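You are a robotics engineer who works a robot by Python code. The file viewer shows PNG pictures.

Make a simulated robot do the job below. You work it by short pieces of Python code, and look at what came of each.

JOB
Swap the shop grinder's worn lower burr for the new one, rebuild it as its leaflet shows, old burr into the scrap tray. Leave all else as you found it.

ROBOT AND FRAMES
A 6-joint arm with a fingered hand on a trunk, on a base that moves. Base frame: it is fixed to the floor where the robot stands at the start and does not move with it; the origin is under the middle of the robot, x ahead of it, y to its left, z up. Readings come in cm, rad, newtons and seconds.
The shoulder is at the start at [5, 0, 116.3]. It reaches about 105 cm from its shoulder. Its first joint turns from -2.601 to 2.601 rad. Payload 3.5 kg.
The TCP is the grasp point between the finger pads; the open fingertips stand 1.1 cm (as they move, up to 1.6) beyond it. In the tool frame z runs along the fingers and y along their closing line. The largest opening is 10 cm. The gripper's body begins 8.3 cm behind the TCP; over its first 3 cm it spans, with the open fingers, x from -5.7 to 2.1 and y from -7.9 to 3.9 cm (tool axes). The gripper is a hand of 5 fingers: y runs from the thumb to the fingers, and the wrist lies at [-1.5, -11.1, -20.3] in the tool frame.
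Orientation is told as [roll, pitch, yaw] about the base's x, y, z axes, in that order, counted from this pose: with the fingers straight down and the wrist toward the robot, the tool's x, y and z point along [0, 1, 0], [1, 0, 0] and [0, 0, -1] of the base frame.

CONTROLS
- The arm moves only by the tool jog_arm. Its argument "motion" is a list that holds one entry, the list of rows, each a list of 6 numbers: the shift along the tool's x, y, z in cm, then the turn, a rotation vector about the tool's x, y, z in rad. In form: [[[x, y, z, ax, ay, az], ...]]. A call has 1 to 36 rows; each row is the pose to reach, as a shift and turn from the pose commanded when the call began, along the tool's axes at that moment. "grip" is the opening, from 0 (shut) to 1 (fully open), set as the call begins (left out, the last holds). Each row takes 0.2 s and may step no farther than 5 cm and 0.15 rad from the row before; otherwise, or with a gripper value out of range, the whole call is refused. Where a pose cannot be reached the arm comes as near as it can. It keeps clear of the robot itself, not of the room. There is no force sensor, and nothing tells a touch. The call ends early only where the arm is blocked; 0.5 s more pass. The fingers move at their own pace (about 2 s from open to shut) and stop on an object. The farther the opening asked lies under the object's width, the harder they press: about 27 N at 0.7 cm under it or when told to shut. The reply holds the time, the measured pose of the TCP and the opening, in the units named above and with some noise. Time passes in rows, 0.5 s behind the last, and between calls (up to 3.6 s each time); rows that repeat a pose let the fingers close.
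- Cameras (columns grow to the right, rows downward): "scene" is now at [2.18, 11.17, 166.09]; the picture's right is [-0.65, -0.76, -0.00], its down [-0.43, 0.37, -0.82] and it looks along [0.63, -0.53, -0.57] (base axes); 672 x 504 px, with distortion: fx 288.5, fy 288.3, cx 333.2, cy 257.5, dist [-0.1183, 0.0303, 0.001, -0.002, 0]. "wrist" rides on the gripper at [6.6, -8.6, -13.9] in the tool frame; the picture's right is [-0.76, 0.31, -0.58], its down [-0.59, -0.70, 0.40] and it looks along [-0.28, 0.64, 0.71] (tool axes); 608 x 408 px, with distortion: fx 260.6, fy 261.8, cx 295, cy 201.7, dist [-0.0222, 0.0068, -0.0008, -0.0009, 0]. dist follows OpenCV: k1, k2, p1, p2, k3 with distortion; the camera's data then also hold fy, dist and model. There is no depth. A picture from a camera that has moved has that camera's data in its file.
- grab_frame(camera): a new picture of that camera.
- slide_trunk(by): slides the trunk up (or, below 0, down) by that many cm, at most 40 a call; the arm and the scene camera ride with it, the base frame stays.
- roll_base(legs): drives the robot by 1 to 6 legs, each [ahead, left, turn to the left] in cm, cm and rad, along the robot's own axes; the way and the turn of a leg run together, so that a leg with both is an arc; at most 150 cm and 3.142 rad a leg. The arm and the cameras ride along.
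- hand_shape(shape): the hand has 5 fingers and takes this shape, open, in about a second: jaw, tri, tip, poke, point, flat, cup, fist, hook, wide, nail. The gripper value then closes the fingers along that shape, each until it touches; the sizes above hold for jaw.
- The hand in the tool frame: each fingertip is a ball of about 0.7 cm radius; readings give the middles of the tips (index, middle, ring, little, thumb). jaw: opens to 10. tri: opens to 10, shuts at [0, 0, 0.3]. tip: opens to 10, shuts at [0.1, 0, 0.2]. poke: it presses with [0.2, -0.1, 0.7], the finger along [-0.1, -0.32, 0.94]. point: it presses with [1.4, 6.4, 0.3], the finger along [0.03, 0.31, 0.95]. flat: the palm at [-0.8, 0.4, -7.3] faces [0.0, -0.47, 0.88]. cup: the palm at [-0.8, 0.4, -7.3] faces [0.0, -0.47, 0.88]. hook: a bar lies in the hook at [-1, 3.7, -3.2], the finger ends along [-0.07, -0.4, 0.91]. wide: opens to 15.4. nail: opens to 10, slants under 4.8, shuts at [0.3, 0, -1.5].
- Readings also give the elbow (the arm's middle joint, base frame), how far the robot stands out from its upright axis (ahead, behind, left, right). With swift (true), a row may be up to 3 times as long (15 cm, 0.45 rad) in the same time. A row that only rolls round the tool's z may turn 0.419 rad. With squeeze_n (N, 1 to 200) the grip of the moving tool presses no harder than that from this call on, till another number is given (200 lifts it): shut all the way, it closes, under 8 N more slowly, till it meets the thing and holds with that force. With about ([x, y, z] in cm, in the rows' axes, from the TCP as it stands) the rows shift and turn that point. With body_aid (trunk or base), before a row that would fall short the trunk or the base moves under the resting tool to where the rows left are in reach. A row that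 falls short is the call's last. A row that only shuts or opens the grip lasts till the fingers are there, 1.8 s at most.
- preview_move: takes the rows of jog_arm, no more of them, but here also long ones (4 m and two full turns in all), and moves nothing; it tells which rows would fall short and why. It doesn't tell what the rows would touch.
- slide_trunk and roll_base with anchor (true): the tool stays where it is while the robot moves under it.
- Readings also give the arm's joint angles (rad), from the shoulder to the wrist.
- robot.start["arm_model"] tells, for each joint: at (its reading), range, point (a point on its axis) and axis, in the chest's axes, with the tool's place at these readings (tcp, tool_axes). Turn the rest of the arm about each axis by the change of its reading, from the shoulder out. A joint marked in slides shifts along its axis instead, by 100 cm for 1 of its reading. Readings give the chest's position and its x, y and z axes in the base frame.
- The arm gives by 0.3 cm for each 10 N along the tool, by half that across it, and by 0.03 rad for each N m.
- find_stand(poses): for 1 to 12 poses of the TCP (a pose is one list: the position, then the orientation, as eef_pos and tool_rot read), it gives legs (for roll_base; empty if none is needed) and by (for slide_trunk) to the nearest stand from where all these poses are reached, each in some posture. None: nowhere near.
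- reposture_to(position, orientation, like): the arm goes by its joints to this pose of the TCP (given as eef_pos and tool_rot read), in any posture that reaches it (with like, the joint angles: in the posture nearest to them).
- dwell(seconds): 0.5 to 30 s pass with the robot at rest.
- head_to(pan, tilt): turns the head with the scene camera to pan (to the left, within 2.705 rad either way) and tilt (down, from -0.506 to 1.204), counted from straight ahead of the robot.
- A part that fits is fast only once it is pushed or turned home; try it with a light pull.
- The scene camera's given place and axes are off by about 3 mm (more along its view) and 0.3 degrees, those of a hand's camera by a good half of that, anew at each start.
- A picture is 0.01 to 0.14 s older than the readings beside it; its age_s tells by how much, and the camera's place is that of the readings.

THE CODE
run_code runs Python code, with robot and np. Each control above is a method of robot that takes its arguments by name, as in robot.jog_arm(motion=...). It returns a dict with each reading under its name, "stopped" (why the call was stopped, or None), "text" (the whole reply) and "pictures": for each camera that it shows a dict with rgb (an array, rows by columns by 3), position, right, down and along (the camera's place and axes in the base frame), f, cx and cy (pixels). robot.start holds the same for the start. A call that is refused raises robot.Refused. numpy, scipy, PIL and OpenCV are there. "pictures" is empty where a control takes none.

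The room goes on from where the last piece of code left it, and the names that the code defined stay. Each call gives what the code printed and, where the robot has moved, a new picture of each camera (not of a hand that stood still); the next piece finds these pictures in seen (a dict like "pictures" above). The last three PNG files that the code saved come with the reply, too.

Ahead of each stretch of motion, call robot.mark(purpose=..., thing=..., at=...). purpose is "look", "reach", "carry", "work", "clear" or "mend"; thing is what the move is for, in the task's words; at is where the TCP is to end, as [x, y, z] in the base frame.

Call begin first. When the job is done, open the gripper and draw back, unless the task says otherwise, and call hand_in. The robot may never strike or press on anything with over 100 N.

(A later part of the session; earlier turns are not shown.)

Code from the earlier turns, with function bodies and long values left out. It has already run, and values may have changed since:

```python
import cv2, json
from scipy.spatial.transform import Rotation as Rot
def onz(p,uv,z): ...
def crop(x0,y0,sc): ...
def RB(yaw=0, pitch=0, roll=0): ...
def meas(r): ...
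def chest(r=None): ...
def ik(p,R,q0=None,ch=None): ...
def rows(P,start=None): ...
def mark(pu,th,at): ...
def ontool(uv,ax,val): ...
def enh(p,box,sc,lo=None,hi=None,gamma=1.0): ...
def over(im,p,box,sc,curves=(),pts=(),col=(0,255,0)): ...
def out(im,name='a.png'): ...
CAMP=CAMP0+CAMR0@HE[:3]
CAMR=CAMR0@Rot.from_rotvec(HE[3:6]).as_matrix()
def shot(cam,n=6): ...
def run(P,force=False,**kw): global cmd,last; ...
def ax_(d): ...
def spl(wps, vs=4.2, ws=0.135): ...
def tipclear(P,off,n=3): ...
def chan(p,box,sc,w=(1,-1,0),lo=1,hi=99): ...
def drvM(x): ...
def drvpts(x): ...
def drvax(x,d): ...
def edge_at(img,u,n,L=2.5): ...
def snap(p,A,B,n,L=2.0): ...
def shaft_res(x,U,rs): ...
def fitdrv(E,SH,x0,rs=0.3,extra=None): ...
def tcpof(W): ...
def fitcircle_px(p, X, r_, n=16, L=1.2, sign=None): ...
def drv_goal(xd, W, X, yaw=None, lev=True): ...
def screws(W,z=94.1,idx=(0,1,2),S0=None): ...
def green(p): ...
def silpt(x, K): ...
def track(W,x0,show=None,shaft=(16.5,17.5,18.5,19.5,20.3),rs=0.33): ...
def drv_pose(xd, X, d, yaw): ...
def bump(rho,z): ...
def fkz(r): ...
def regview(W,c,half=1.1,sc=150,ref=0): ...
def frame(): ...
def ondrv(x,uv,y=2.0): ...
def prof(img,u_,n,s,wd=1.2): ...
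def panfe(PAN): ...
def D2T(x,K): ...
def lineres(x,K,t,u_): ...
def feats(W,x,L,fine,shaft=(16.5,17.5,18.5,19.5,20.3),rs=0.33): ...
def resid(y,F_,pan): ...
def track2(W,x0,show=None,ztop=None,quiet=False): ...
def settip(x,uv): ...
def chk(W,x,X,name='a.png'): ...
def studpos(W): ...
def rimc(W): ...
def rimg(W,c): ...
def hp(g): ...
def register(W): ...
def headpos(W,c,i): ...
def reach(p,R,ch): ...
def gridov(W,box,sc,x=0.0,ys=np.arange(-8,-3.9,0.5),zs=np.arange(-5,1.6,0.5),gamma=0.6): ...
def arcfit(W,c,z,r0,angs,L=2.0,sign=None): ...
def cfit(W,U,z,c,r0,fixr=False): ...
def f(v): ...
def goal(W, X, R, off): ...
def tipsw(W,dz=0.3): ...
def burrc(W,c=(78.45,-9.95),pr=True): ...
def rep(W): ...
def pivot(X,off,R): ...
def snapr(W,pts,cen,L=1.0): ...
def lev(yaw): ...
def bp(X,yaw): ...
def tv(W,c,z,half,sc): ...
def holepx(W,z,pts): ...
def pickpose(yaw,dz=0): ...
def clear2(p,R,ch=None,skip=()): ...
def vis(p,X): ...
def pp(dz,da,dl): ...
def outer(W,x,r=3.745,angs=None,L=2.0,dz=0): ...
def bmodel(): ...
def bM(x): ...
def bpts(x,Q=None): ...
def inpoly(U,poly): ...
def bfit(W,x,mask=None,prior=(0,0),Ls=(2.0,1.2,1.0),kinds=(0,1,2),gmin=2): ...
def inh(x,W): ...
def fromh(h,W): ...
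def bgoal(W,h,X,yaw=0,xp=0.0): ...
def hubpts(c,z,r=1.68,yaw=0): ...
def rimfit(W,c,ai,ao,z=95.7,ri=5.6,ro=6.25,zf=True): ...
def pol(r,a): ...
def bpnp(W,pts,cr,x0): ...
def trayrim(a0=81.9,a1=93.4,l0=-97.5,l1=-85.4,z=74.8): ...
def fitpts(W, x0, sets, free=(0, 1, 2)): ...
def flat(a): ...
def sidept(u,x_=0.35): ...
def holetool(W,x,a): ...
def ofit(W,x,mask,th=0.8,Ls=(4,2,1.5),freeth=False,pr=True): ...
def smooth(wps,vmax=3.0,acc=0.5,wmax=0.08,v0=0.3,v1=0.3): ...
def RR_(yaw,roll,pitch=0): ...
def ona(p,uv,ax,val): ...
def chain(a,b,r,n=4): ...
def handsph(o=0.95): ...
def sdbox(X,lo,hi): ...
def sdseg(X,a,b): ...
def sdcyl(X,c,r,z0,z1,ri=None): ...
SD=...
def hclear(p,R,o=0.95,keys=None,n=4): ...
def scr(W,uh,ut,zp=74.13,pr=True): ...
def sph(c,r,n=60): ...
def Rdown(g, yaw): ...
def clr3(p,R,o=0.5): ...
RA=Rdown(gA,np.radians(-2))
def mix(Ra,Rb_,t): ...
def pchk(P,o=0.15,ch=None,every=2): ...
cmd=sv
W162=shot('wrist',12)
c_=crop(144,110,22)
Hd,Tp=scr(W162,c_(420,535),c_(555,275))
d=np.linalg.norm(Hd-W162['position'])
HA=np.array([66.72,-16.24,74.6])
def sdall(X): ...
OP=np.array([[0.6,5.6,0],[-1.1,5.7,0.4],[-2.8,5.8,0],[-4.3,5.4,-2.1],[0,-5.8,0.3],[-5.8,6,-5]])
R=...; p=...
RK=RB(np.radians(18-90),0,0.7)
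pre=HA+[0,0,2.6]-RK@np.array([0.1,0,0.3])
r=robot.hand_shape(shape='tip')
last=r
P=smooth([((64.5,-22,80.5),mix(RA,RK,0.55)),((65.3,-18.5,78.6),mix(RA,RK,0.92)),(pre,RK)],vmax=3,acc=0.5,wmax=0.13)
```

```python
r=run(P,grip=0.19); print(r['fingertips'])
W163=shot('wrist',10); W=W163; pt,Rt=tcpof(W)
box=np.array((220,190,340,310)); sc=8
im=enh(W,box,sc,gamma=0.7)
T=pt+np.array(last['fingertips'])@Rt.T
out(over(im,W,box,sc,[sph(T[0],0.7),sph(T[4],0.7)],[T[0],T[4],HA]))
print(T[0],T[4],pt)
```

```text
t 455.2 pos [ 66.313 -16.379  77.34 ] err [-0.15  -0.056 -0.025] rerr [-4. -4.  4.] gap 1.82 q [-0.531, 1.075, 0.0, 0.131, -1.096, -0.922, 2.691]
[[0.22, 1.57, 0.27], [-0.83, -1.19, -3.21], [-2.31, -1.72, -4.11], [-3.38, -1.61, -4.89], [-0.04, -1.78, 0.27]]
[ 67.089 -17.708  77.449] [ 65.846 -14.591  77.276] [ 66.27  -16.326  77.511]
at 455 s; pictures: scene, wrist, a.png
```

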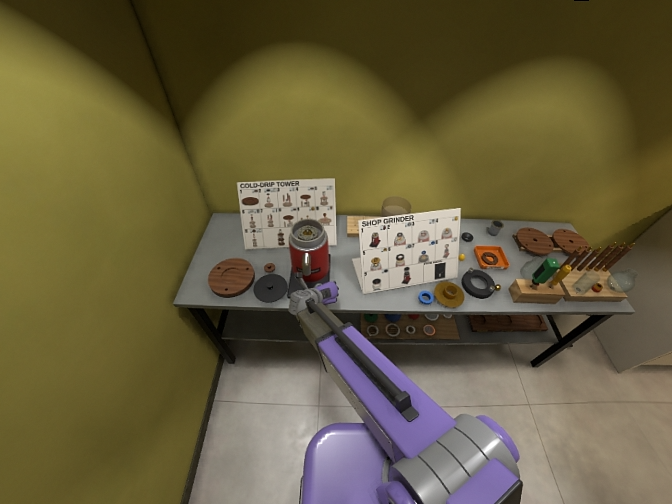

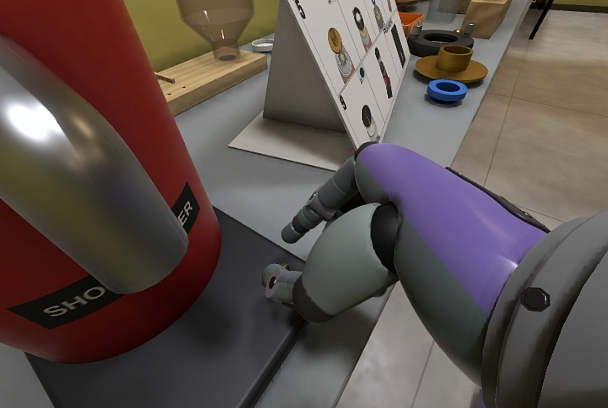

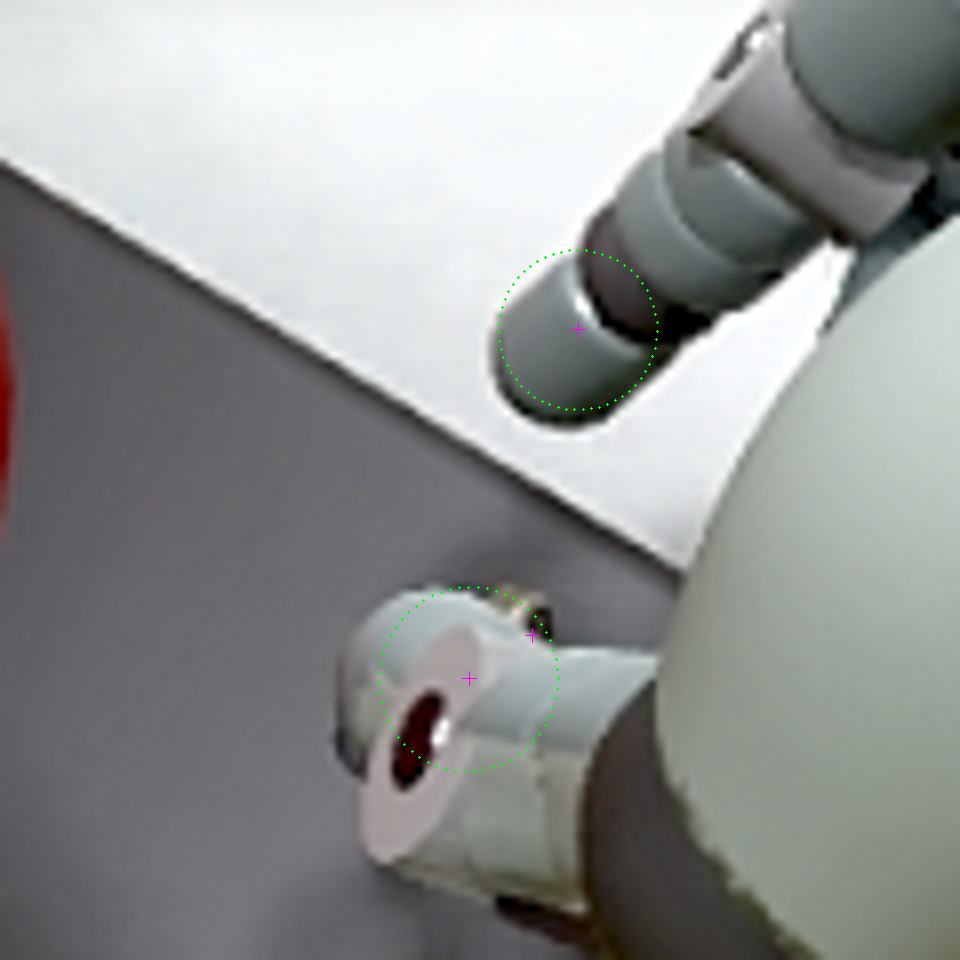

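```python
c_=crop(220,190,8)
for z in (0.27,0.45,0.6):
    print(z,ontool(c_(568,350),2,z),ontool(c_(432,685),2,z))
mid=np.array([0.2,-0.12,0.42])
X=onz(W163,c_(520,632),74.6); print(X)
Xg=np.array([66.75,-16.22,74.83])
p,R=goal(W163,Xg+[0,0,0.7],RK,mid); print(p,p-cmd[0])
r=run(smooth([(p,R)],vmax=1.0,acc=0.3)); print(r['fingertips'])
W164=shot('wrist',10); W=W164; pt,Rt=tcpof(W)
box=np.array((240,210,320,290)); sc=12
im=enh(W,box,sc,gamma=0.7)
T=pt+np.array(last['fingertips'])@Rt.T
out(over(im,W,box,sc,[],[T[0],T[4],HA]))
print(T[0],T[4],pt)
```

```text
0.27 [0.233 1.328 0.27 ] [ 0.23  -1.999  0.27 ]
0.45 [0.153 1.457 0.45 ] [ 0.149 -1.912  0.45 ]
0.6 [0.086 1.565 0.6  ] [ 0.082 -1.839  0.6  ]
[ 66.835 -16.204  74.6  ]
[ 66.578 -16.463  75.577] [ 0.114 -0.139 -1.788]
t 456.4 pos [ 66.627 -16.38   75.58 ] err [0.049 0.082 0.003] rerr [-5. -5.  1.] gap 1.82 q [-0.529, 1.052, 0.0, 0.141, -1.11, -0.916, 2.719]
[[0.22, 1.57, 0.27], [-0.83, -1.19, -3.21], [-2.31, -1.72, -4.11], [-3.38, -1.61, -4.89], [-0.04, -1.78, 0.27]]
[ 67.263 -17.882  75.687] [ 66.05  -14.753  75.509] [ 66.457 -16.491  75.747]
at 456 s; pictures: scene, wrist, a.png
```

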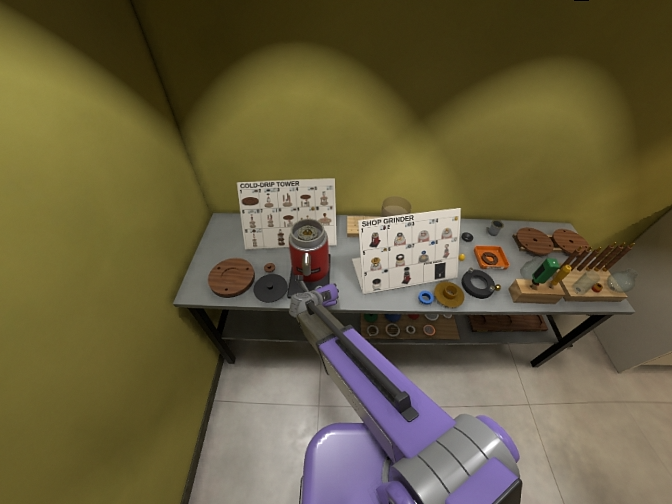

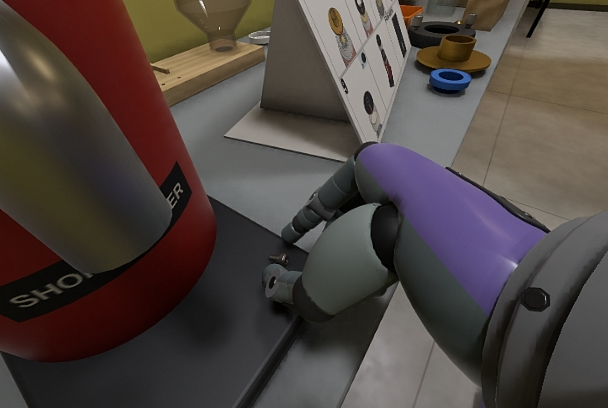

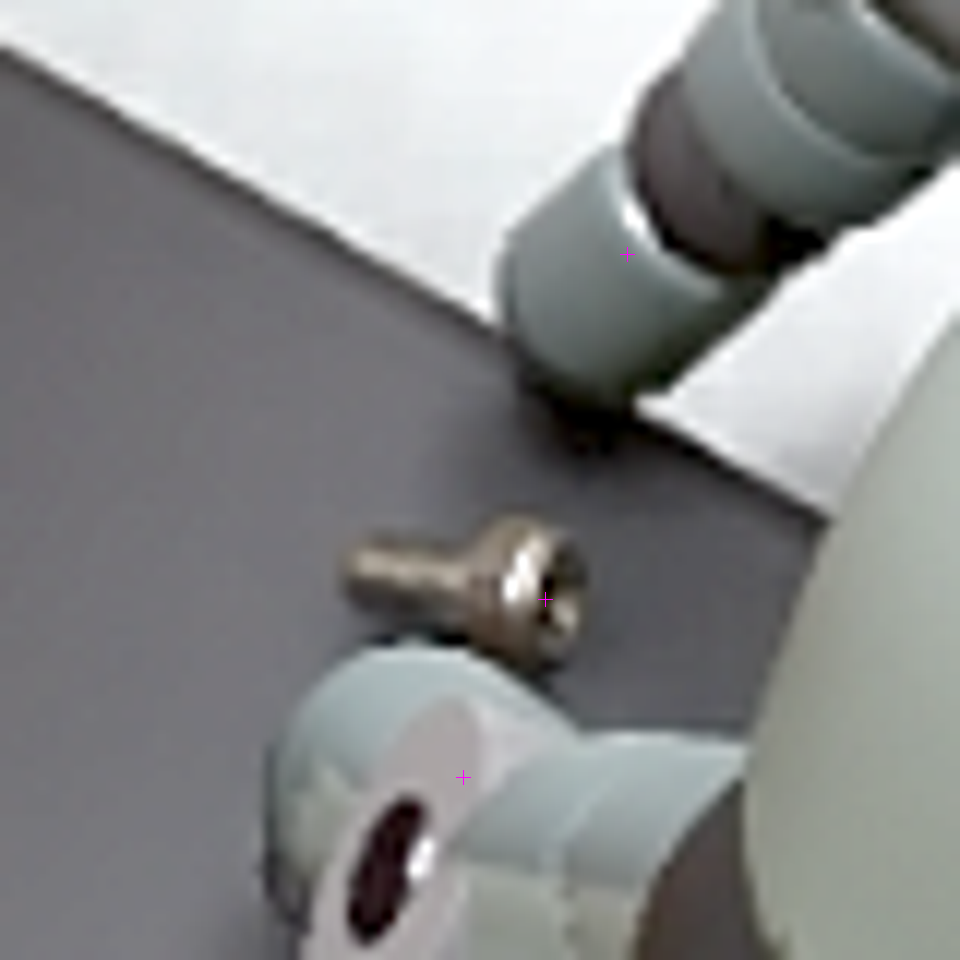

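```python
c_=crop(240,210,12)
Hd,Tp=scr(W164,c_(518,590),c_(358,567),zp=74.16)
mid=np.array([0.17,-0.2,0.42])
dirS=(Tp-Hd)*[1,1,0]; dirS/=np.linalg.norm(dirS)
Xg=Hd*[1,1,0]+[0,0,74.13+0.72]+0.0*dirS
p,R=goal(W164,Xg,RK,mid); print(p,p-cmd[0])
r=run([(cmd[0]+(p-cmd[0])*[1,1,0.3],R),(cmd[0]+(p-cmd[0])*[1,1,0.7],R),(p,R)],grip=0.135); print(r['fingertips'])
W165=shot('wrist',10); W=W165; pt,Rt=tcpof(W)
im=enh(W,box,sc,gamma=0.7)
T=pt+np.array(last['fingertips'])@Rt.T
out(over(im,W,box,sc,[],[T[0],T[4],Hd]))
print(T[0],T[4],pt)
```

```text
head [ 66.895 -16.211  74.58 ] tip [ 67.875 -15.893  74.36 ] len 1.05 dir 18.0 | tool [-0.367 -0.137  1.216] [ 0.279 -0.141  2.048]
[ 66.697 -16.496  74.892] [ 0.119 -0.033 -0.685]
t 457.6 pos [ 66.663 -16.714  75.31 ] err [-0.034 -0.218  0.418] rerr [2. 0. 0.] gap 1.36 q [-0.52, 1.049, 0.0, 0.143, -1.103, -0.902, 2.716]
[[0.11, 1.46, 0.28], [-0.91, -1.17, -3.15], [-2.31, -1.72, -4.11], [-3.48, -1.6, -4.85], [0.25, -1.22, 0.15]]
[ 67.31  -18.071  75.205] [ 66.507 -15.515  75.415] [ 66.609 -16.764  75.36 ]
at 458 s; pictures: scene, wrist, a.png
```

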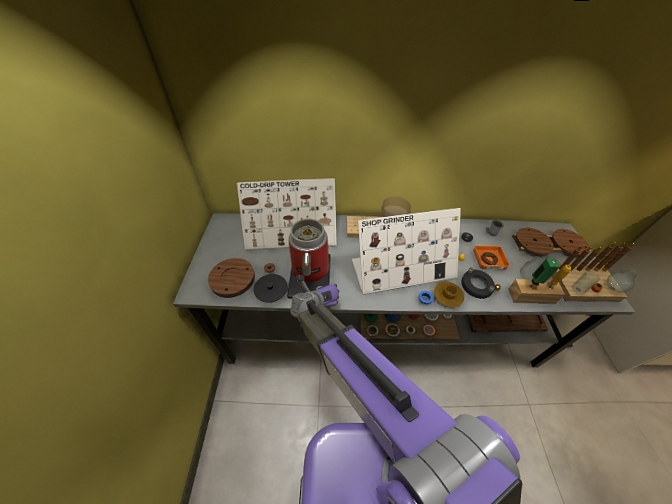

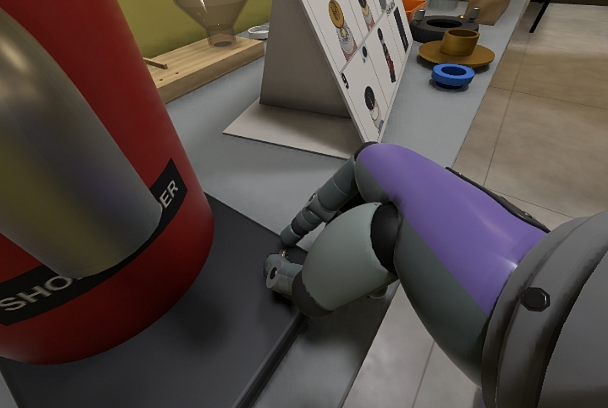

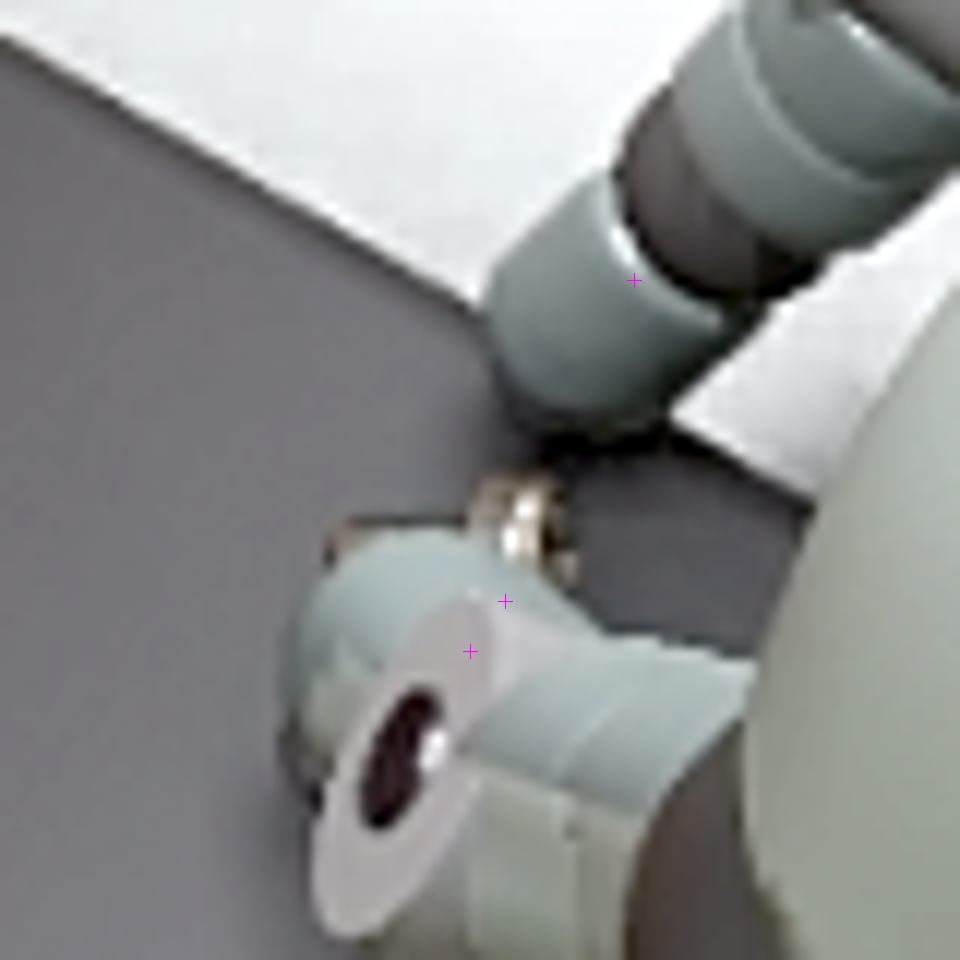

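```python
W=W165; pt,Rt=tcpof(W)
out(enh(W,box,12,gamma=0.5),'a.png')
for nm,uv,rp,rd in (('thumb',c_(425,672),12.1,last['fingertips'][4]),('index',c_(603,315),9.9,last['fingertips'][0])):
    r_=0.75
    for i in range(5):
        X=onz(W,uv,74.13+r_); r_=rp*np.linalg.norm(X-W['position'])/261*0.97
    print(nm,X,r_,'tool',Rt.T@(X-pt),'reading',rd)
scr(W,c_(510,545),c_(345,560),zp=74.16)
print(CAMP,CAMR)
```

```text
thumb [ 66.839 -15.473  74.921] 0.7908799488737603 tool [ 0.186 -1.154  0.739] reading [0.25, -1.22, 0.15]
index [ 67.489 -17.97   74.825] 0.6945563861681261 tool [0.021 1.423 0.702] reading [0.11, 1.46, 0.28]
head [ 67.091 -16.514  74.58 ] tip [ 67.921 -15.986  74.36 ] len 1.01 dir 32.0 | tool [-0.09  -0.084  0.943] [ 0.499 -0.328  1.724]
[  6.506  -8.798 -13.784] [[-0.754 -0.591 -0.285]
 [ 0.307 -0.701  0.644]
 [-0.58   0.398  0.711]]
at 458 s; pictures: a.png
```

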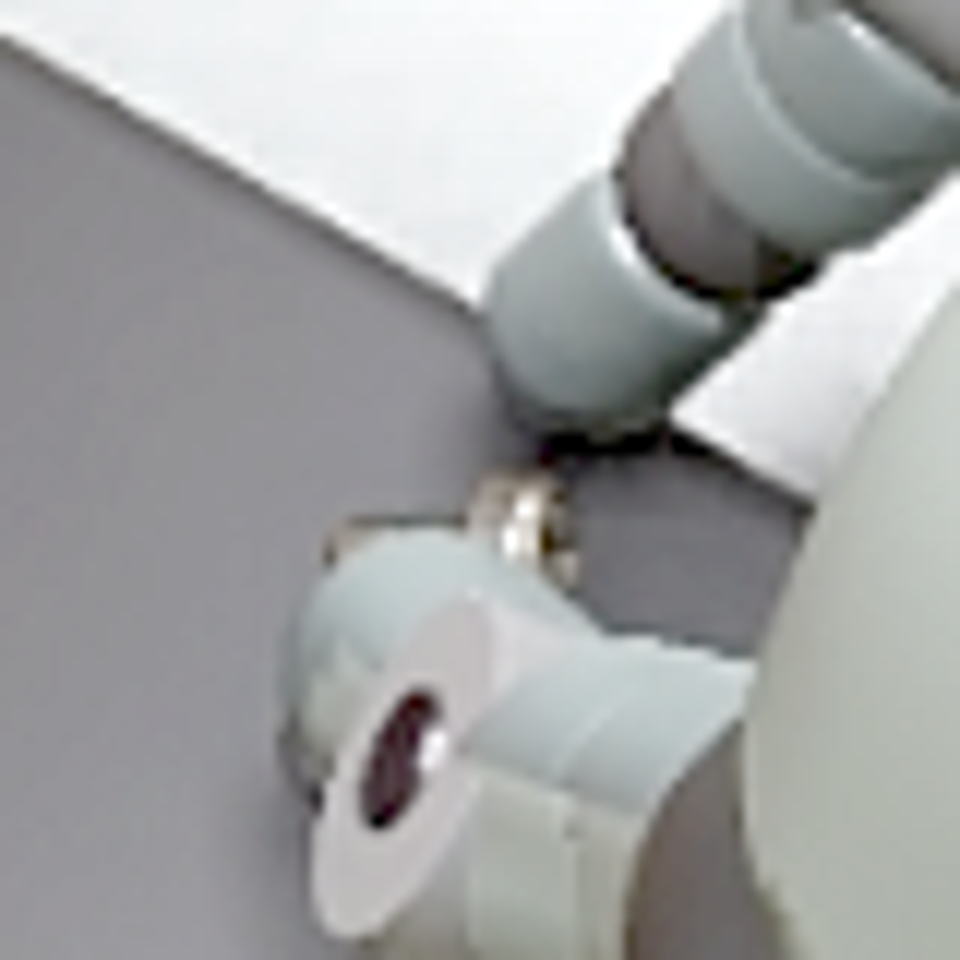

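```python
W=W165; pt,Rt=tcpof(W); mp,mR=meas(last)
mid=np.array([0.1,0.13,0.72])
now=pt+Rt@mid; print(now)
want=np.array([66.92,-16.22,now[2]])
p=mp+(want-now); p[2]=75.29
R=RB(np.radians(18-90),0,0.7); R=Rot.from_rotvec(-0.03*R[:,0]*[1,1,0]/np.linalg.norm(R[:2,0])*-1).as_matrix()@R
print('index side drop',(R@[0,1,0])[2]); print(p-cmd[0])
```

```text
[ 67.16  -16.718  74.871]
index side drop -0.02999550020249566
[-0.274  0.281  0.398]
at 458 s; pictures: none, as the robot has not moved
```

```python
c0=cmd[0].copy()
r=run([(c0+[0,0,0.5],R),(p+[0,0,0.1],R),(p,R)]); print(r['fingertips'])
W166=shot('wrist',10); W=W166; pt,Rt=tcpof(W)
out(enh(W,box,12,gamma=0.6)); print(pt,pt+Rt@mid)
```

```text
t 458.6 pos [ 66.444 -16.361  75.43 ] err [ 0.021 -0.146  0.14 ] rerr [-4. -4. -4.] gap 1.42 q [-0.524, 1.052, 0.0, 0.14, -1.091, -0.894, 2.721]
[[0.11, 1.46, 0.28], [-0.91, -1.17, -3.15], [-2.31, -1.72, -4.11], [-3.48, -1.6, -4.85], [0.01, -1.63, 0.27]]
[ 66.313 -16.292  75.541] [ 66.865 -16.237  75.054]
at 459 s; pictures: scene, wrist, a.png
```

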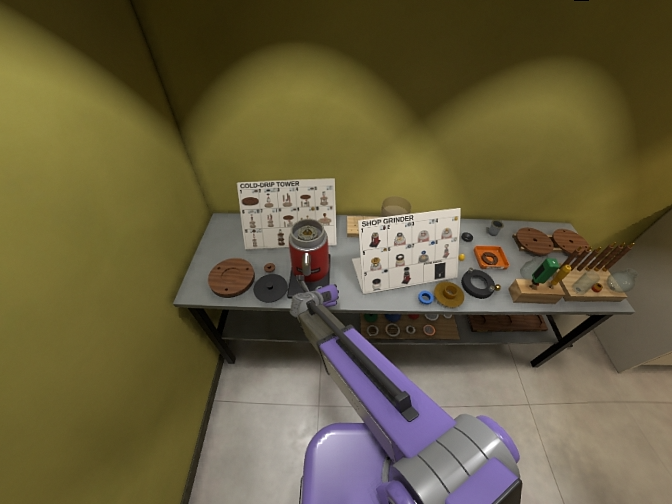

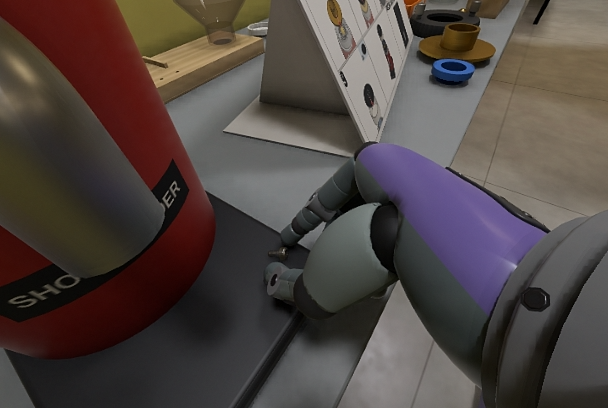

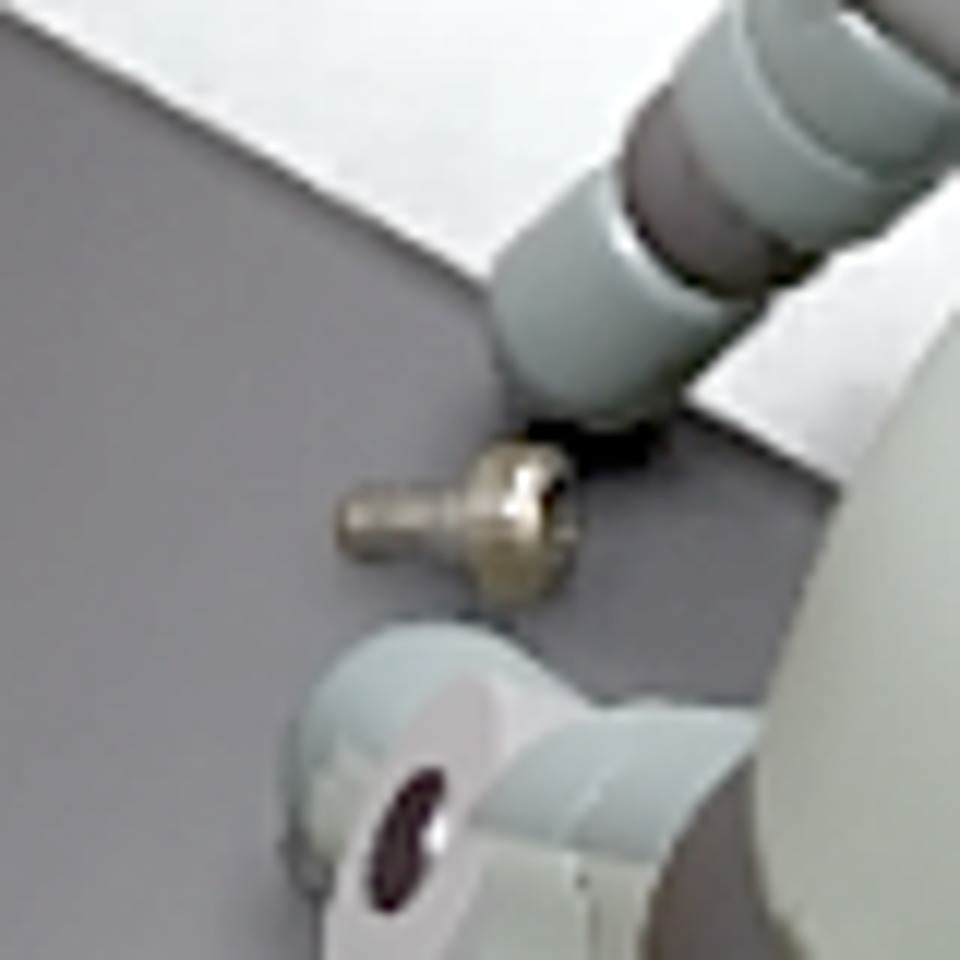

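```python
W=W166; pt,Rt=tcpof(W)
Hd,Tp=scr(W,c_(520,522),c_(355,522),zp=74.16)
for nm,uv,r_,rd in (('thumb',c_(425,765),0.79,last['fingertips'][4]),('index',c_(610,310),0.69,last['fingertips'][0])):
    X=onz(W,uv,74.13+r_); print(nm,'if touching',X,'tool',Rt.T@(X-pt),'reading',rd)
    Y=ontool(uv,2,0.72); print('   at z .72',Y,pt+Rt@Y)
```

```text
head [ 66.923 -16.257  74.58 ] tip [ 67.837 -15.801  74.36 ] len 1.05 dir 27.0 | tool [-0.169  0.18   1.112] [0.456 0.032 1.937]
thumb if touching [ 66.286 -14.632  74.92 ] tool [-0.058 -1.571  0.818] reading [0.01, -1.63, 0.27]
   at z .72 [-0.014 -1.619  0.72 ] [ 66.243 -14.598  75.024]
index if touching [ 67.257 -17.624  74.82 ] tool [-0.069  1.577  0.835] reading [0.11, 1.46, 0.28]
   at z .72 [-0.018  1.495  0.72 ] [ 67.199 -17.561  74.943]
at 459 s; pictures: none, as the robot has not moved
```

```python
dh=np.array([np.cos(0.31),np.sin(0.31),0])
p=cmd[0]+0.08*dh+[0,0,-0.08]; R=cmd[1]
r=run([(p,R)]*4,grip=0,squeeze_n=2.5); print(r['fingertips'])
W167=shot('wrist',10); W=W167; pt,Rt=tcpof(W)
out(enh(W,box,12,gamma=0.6)); print(pt,pt+Rt@mid)
```

```text
t 459.9 pos [ 66.473 -16.249  75.26 ] err [-0.026 -0.058  0.05 ] rerr [-6. -5. -4.] gap 0.8 q [-0.524, 1.051, 0.0, 0.141, -1.091, -0.895, 2.721]
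[[0.24, 0.89, 0.19], [-0.9, -1.32, -3.57], [-2.3, -1.83, -4.47], [-3.25, -1.7, -5.3], [0.15, -0.87, 0.27]]
[ 66.405 -16.343  75.389] [ 66.957 -16.288  74.902]
at 460 s; pictures: scene, wrist, a.png
```

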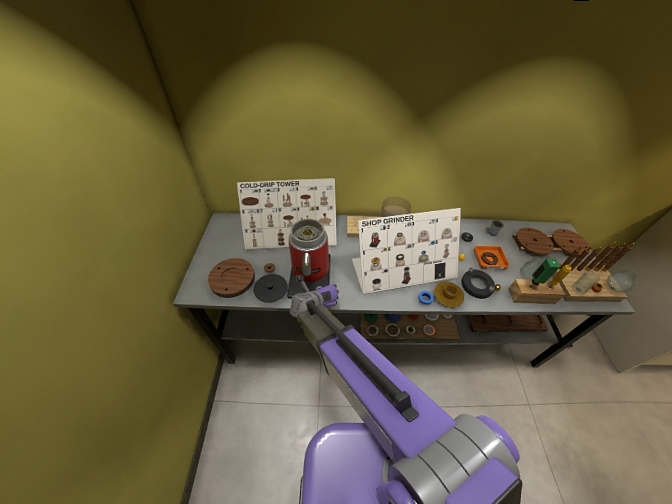

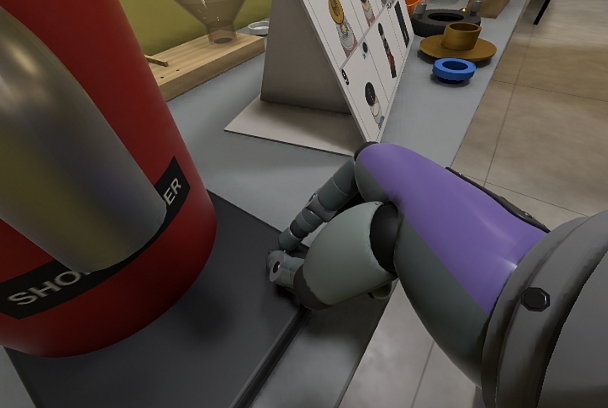

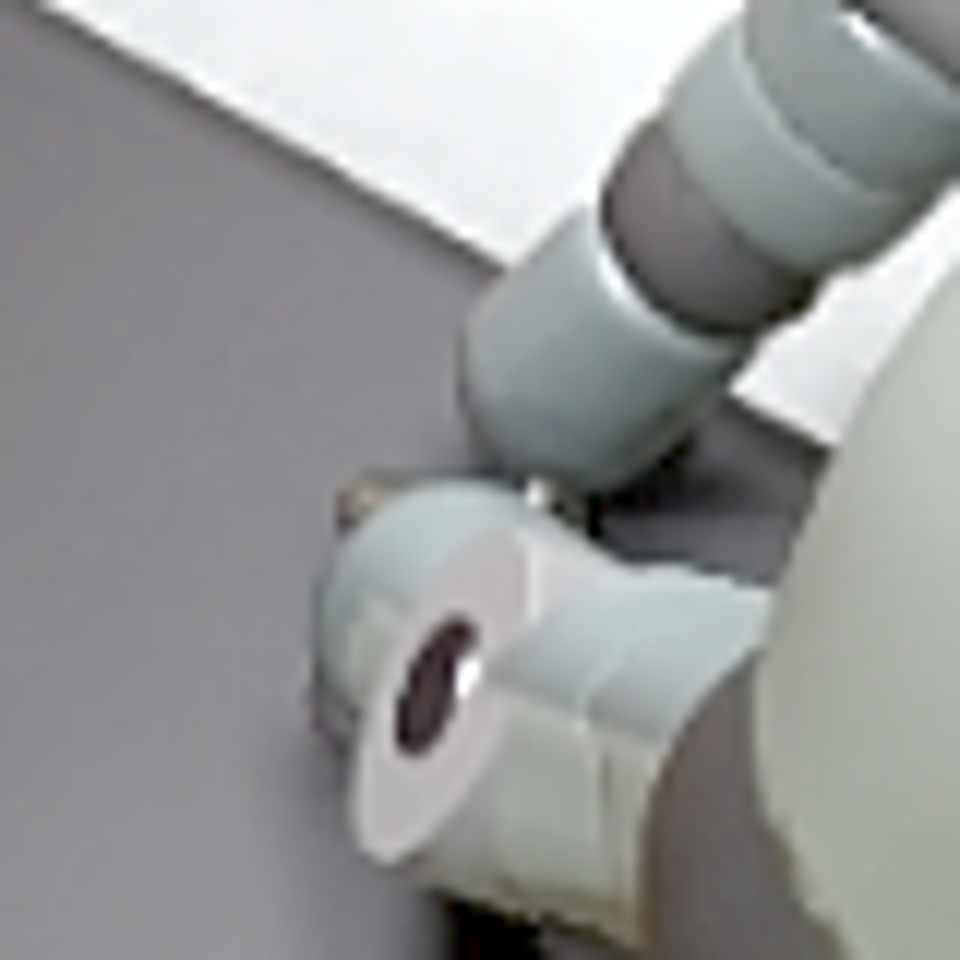

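```python
for i in range(3):
    g=robot.grab_frame(camera='wrist'); print(g.get('t'),g.get('finger_gap'),g.get('fingertips'))
print(g['text'])
W168=shot('wrist',10); out(enh(W168,box,12,gamma=0.6))
```

```text
None None None
None None None
None None None
taken
at 460 s; pictures: a.png
```

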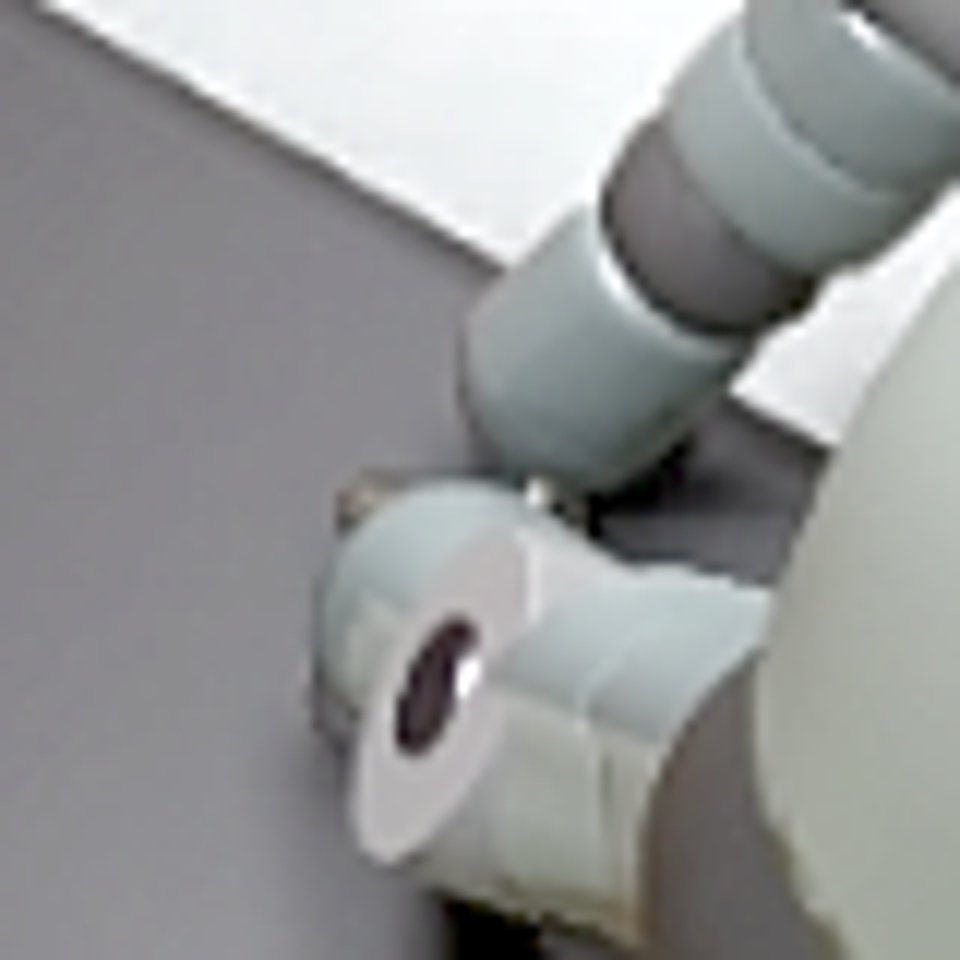

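```python
c0=cmd[0].copy(); R=cmd[1]
mark('carry','screw',c0+[0,0,0.7])
r=run([(c0+[0,0,0.25],R),(c0+[0,0,0.7],R)]); print(r['fingertips'])
Ws=[shot('wrist',6)]
for i in range(2):
    r=robot.dwell(seconds=1.5); last=r; print(r['t'],r['finger_gap'],r['fingertips'][0],r['fingertips'][4]); Ws.append(shot('wrist',6))
b2=np.array((260,235,300,270))
ims=[enh(W,b2,14,gamma=0.6) for W in [W168]+Ws]
out(np.vstack([np.hstack(ims[:2]),np.hstack(ims[2:])]))
```

```text
t 460.9 pos [ 66.521 -16.339  76.16 ] err [ 0.021 -0.148  0.25 ] rerr [-6. -3. -4.] gap 0.08 q [-0.524, 1.061, 0.0, 0.136, -1.082, -0.901, 2.709]
[[0.16, 0.73, 0.22], [-0.92, -1.39, -3.83], [-2.33, -1.7, -4.64], [-3.25, -1.67, -5.38], [0.11, -0.71, 0.24]]
462.4 0.02 [0.27, 0.41, 0.1] [0.15, -0.79, 0.31]
463.9 0.02 [0.27, 0.41, 0.1] [0.15, -0.79, 0.31]
at 464 s; pictures: scene, wrist, a.png
```

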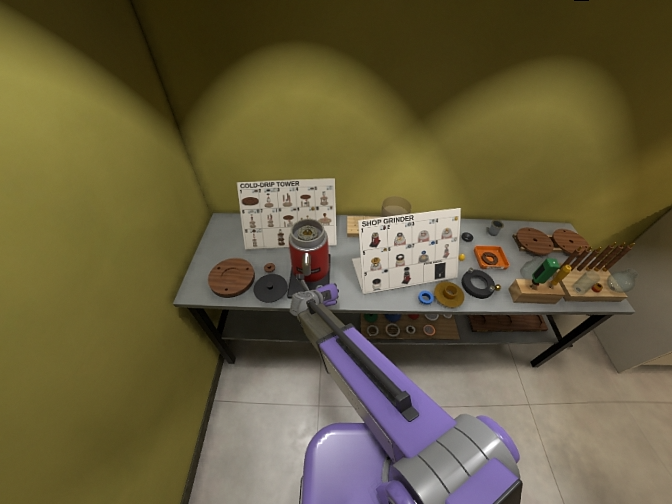

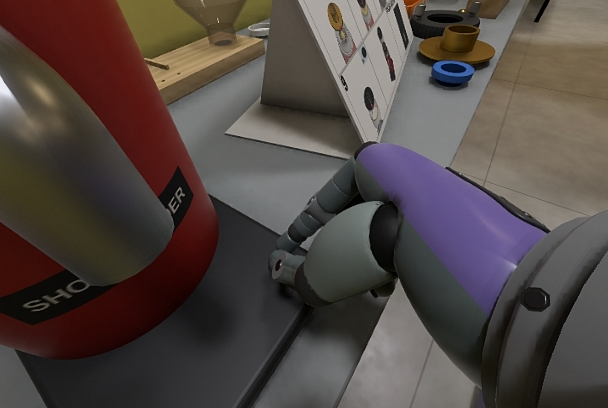

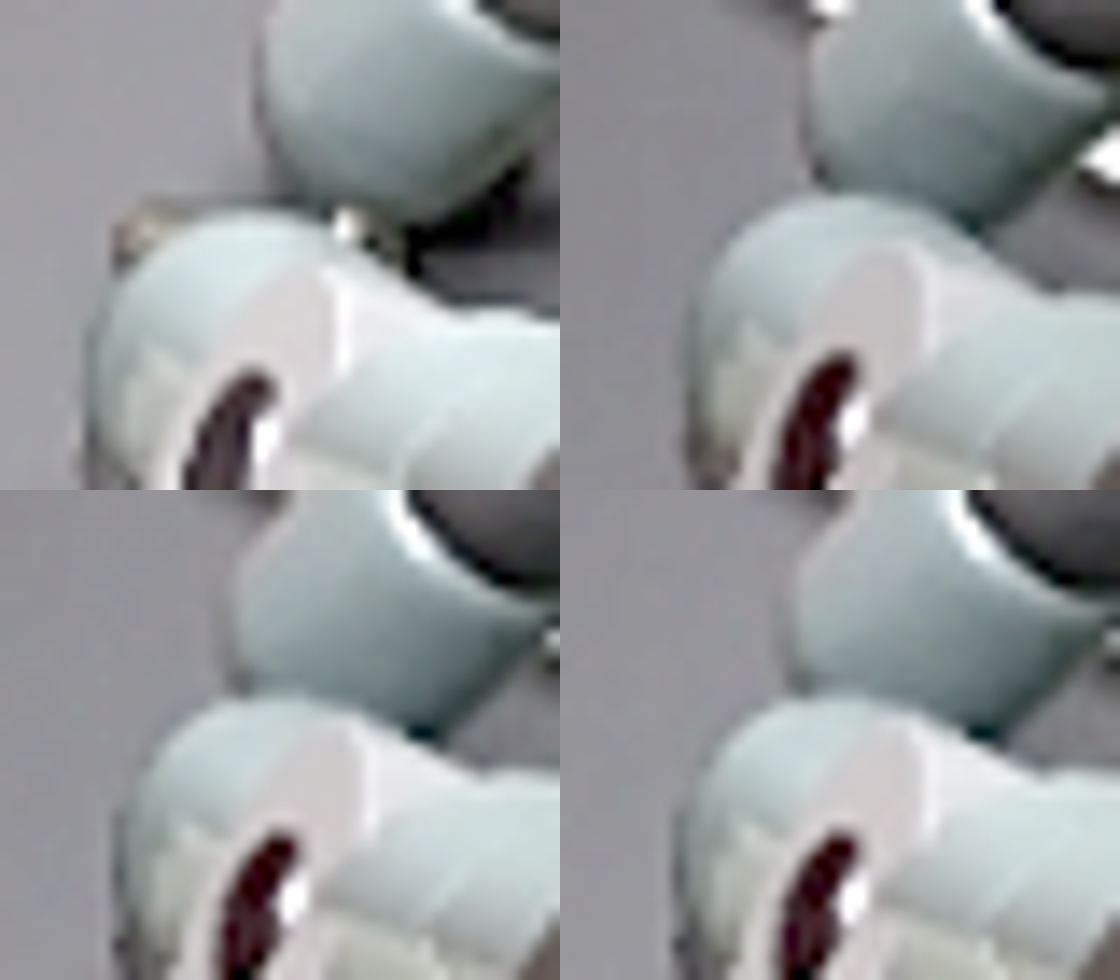

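```python
names=sorted([k for k in globals() if k[0]=='W' and k[1:].isdigit() and int(k[1:])>=125],key=lambda s:int(s[1:]))
ims=[]
b2=np.array((265,215,315,265))
for k in names:
    W=globals()[k]; pt,Rt=tcpof(W)
    im=np.ascontiguousarray(enh(W,b2,4.4,gamma=0.7)); cv2.putText(im,k,(3,14),0,0.5,(255,255,0),1); cv2.putText(im,'%.1f %.1f %.2f'%tuple(pt),(3,212),0,0.5,(255,255,0),1); ims.append(im)
while len(ims)%7: ims.append(np.zeros_like(ims[0]))
out(np.vstack([np.hstack(ims[i:i+7]) for i in range(0,len(ims),7)]))
```

```text
at 464 s; pictures: a.png
```

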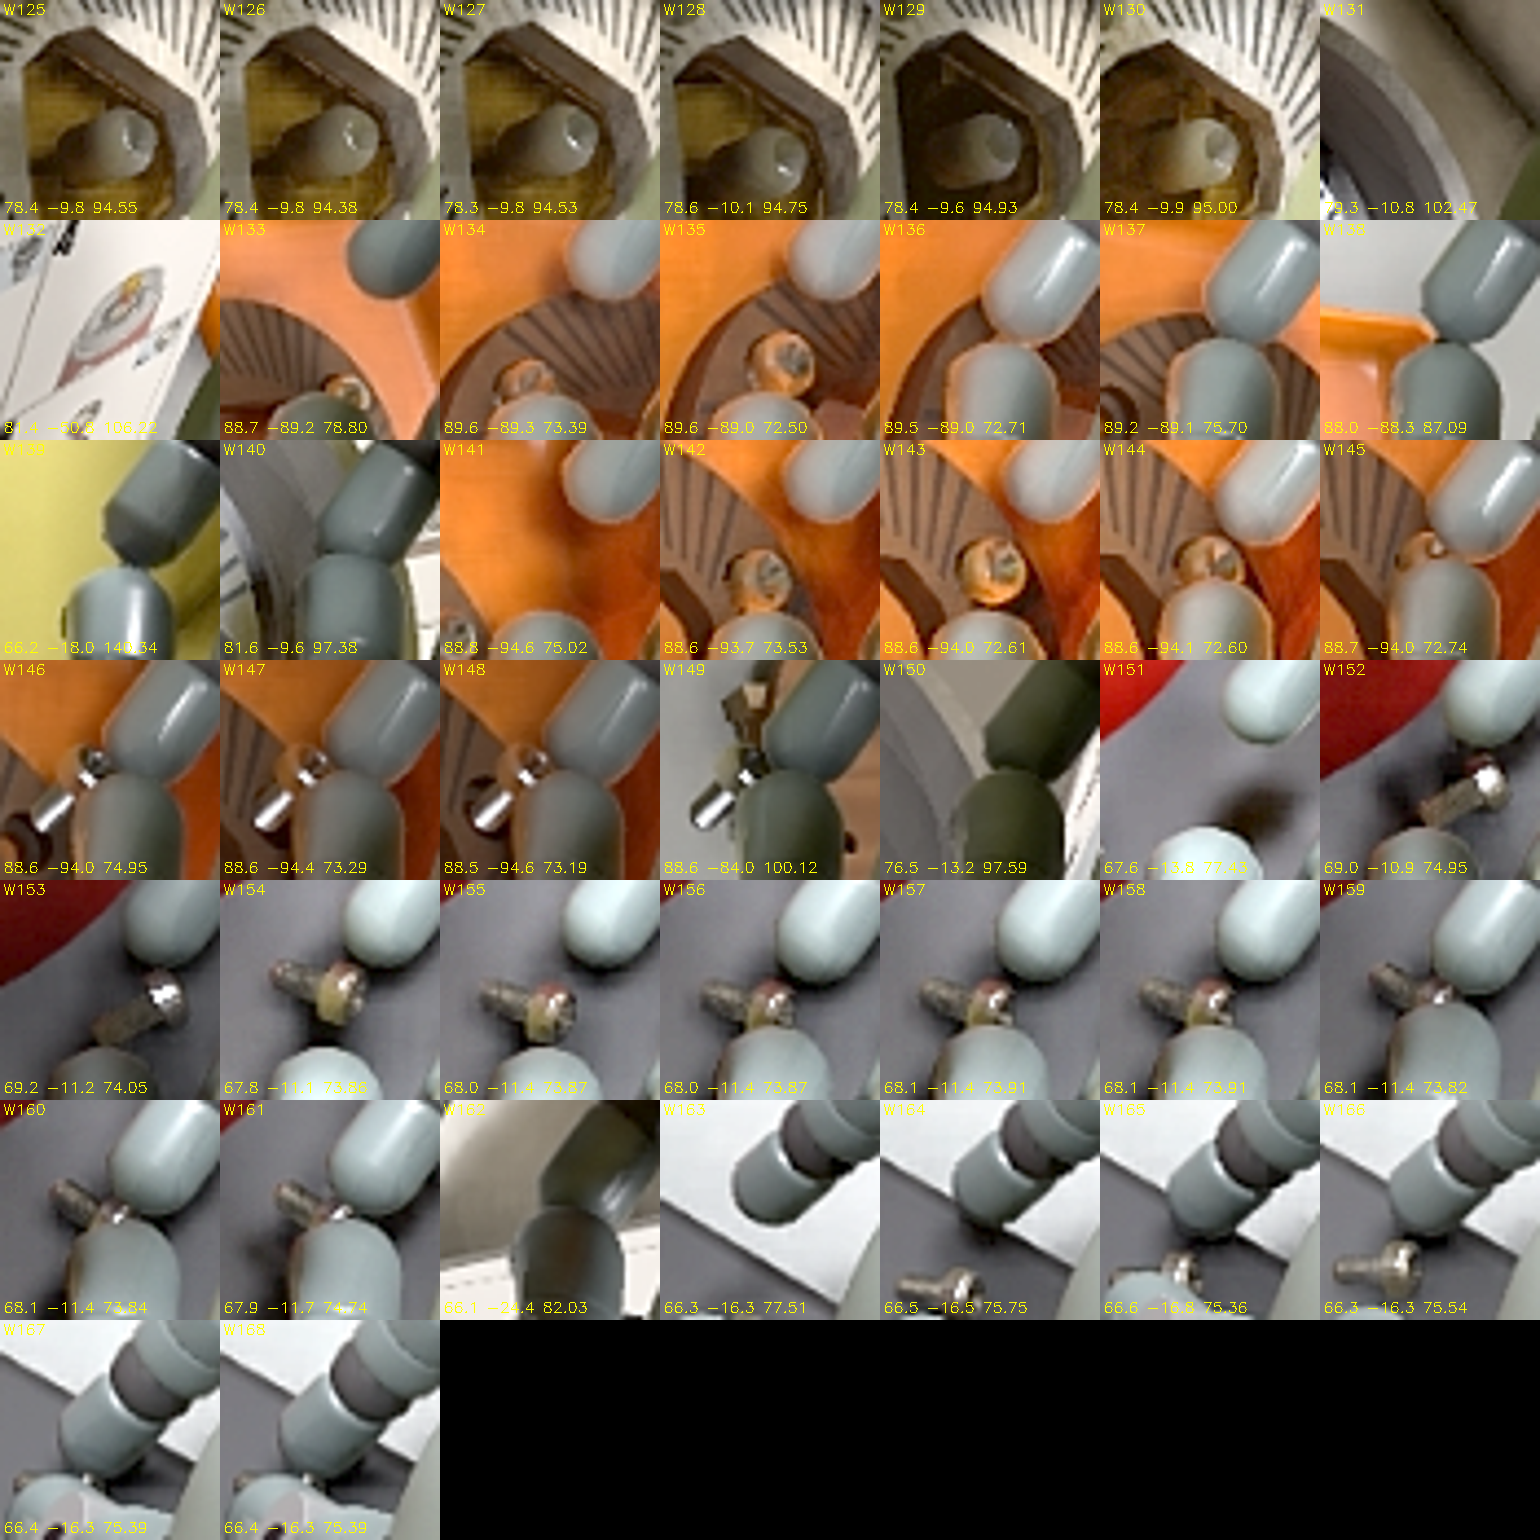

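```python
Hn=np.array([66.92,-16.25,74.13])
for yd in range(-70,121,10):
    R=RB(np.radians(yd)); p=Hn-R@np.array([0.36,-0.05,-0.42])
    q,bad=ik(p,R,[-0.5,1.1,0,0.15,-0.3,-0.9,0.5-np.radians(yd)])
    rw=rows([(p,R)])
    t=robot.preview_move(motion=[rw])['text']
    print(yd,q[[0,3,4,5,6]].round(2),bad,[(a,b) for a,b,c in hclear(p,R,0.9,keys=['spout','body','rim','shop'],n=2)],t[:110].replace('\n',' '))
```

```text
-70 [-0.48  0.23 -0.65 -1.35  1.93] [] [(-1.61, 'spout'), (0.04, 'body')] every row is in reach fingertips at the last pose, as now bent (base frame): [[59.4, -35.2, 73.6], [58.2, -33.
-60 [-0.48  0.21 -0.69 -1.24  1.8 ] [] [(-0.71, 'spout'), (1.92, 'body')] every row is in reach fingertips at the last pose, as now bent (base frame): [[59.5, -35.2, 73.6], [58.0, -33.
-50 [-0.47  0.2  -0.71 -1.13  1.67] [] [(0.17, 'spout'), (3.19, 'body')] every row is in reach fingertips at the last pose, as now bent (base frame): [[59.6, -35.2, 73.6], [57.9, -34.
-40 [-0.45  0.18 -0.72 -1.    1.53] [] [(1.0, 'spout'), (2.75, 'body')] every row is in reach fingertips at the last pose, as now bent (base frame): [[59.7, -35.2, 73.6], [57.8, -34.
-30 [-0.43  0.17 -0.7  -0.88  1.37] [] [(1.78, 'spout'), (2.17, 'body')] every row is in reach fingertips at the last pose, as now bent (base frame): [[59.8, -35.1, 73.6], [57.8, -34.
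-20 [-0.41  0.15 -0.66 -0.76  1.19] [] [(1.42, 'body'), (2.41, 'spout')] every row is in reach fingertips at the last pose, as now bent (base frame): [[59.9, -35.1, 73.6], [57.8, -34.
-10 [-0.38  0.15 -0.58 -0.65  0.96] [] [(0.65, 'body'), (2.57, 'spout')] every row is in reach fingertips at the last pose, as now bent (base frame): [[60.0, -35.0, 73.6], [57.9, -35.
0 [-0.35  0.14 -0.43 -0.55  0.67] [] [(-0.01, 'body'), (2.74, 'spout')] every row is in reach fingertips at the last pose, as now bent (base frame): [[60.0, -34.9, 73.6], [58.0, -35.
10 [-0.31  0.14 -0.2  -0.49  0.31] [] [(-0.5, 'body'), (2.69, 'spout')] every row is in reach fingertips at the last pose, as now bent (base frame): [[60.1, -34.8, 73.6], [58.2, -35.
20 [-0.28  0.14  0.07 -0.48 -0.1 ] [] [(-0.77, 'body'), (2.27, 'spout')] every row is in reach fingertips at the last pose, as now bent (base frame): [[60.1, -34.7, 73.6], [58.4, -35.
30 [-0.24  0.15  0.32 -0.52 -0.48] [] [(-0.8, 'body'), (1.87, 'spout')] every row is in reach fingertips at the last pose, as now bent (base frame): [[60.1, -34.6, 73.6], [58.6, -36.
40 [-0.21  0.15  0.5  -0.6  -0.8 ] [] [(-0.57, 'body'), (1.45, 'spout')] every row is in reach fingertips at the last pose, as now bent (base frame): [[60.1, -34.5, 73.6], [58.9, -36.
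50 [-0.19  0.17  0.61 -0.7  -1.05] [] [(-0.12, 'body'), (1.08, 'spout')] every row is in reach fingertips at the last pose, as now bent (base frame): [[60.1, -34.4, 73.6], [59.2, -36.
60 [-0.17  0.18  0.68 -0.81 -1.24] [] [(-0.29, 'body'), (0.38, 'spout')] every row is in reach fingertips at the last pose, as now bent (base frame): [[60.1, -34.3, 73.6], [59.5, -36.
70 [-0.15  0.2   0.71 -0.93 -1.41] [] [(-0.86, 'body'), (-0.22, 'spout')] every row is in reach fingertips at the last pose, as now bent (base frame): [[60.0, -34.3, 73.6], [59.8, -36.
80 [-0.15  0.21  0.71 -1.05 -1.55] [] [(-1.22, 'body'), (-0.55, 'spout')] would fall short: row 1 (row 1: the arm can't take that pose from this posture; short by 1.3 cm and 1.536 rad;
90 [-0.14  0.23  0.7  -1.17 -1.68] [] [(-1.34, 'body'), (-0.49, 'spout')] would fall short: row 1 (row 1: joint 6 at its end (1 is at the shoulder); short by 1.5 cm and 1.71 rad; anoth
100 [-0.15  0.25  0.68 -1.28 -1.81] [] [(-1.2, 'body'), (-0.06, 'spout')] would fall short: row 1 (row 1: joint 6 at its end (1 is at the shoulder); short by 1.6 cm and 1.92 rad; anoth
110 [-0.15  0.27  0.65 -1.38 -1.93] [] [(-0.81, 'body'), (0.19, 'spout')] would fall short: row 1 (row 1: joint 6 at its end (1 is at the shoulder); short by 1.8 cm and 2.356 rad; anot
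120 [-0.16  0.28  0.61 -1.48 -2.05] [] [(-0.63, 'body'), (-0.08, 'spout')] would fall short: row 1 (row 1: joint 6 at its end (1 is at the shoulder); short by 1.8 cm and 2.129 rad; anot
at 464 s; pictures: scene, wrist
```

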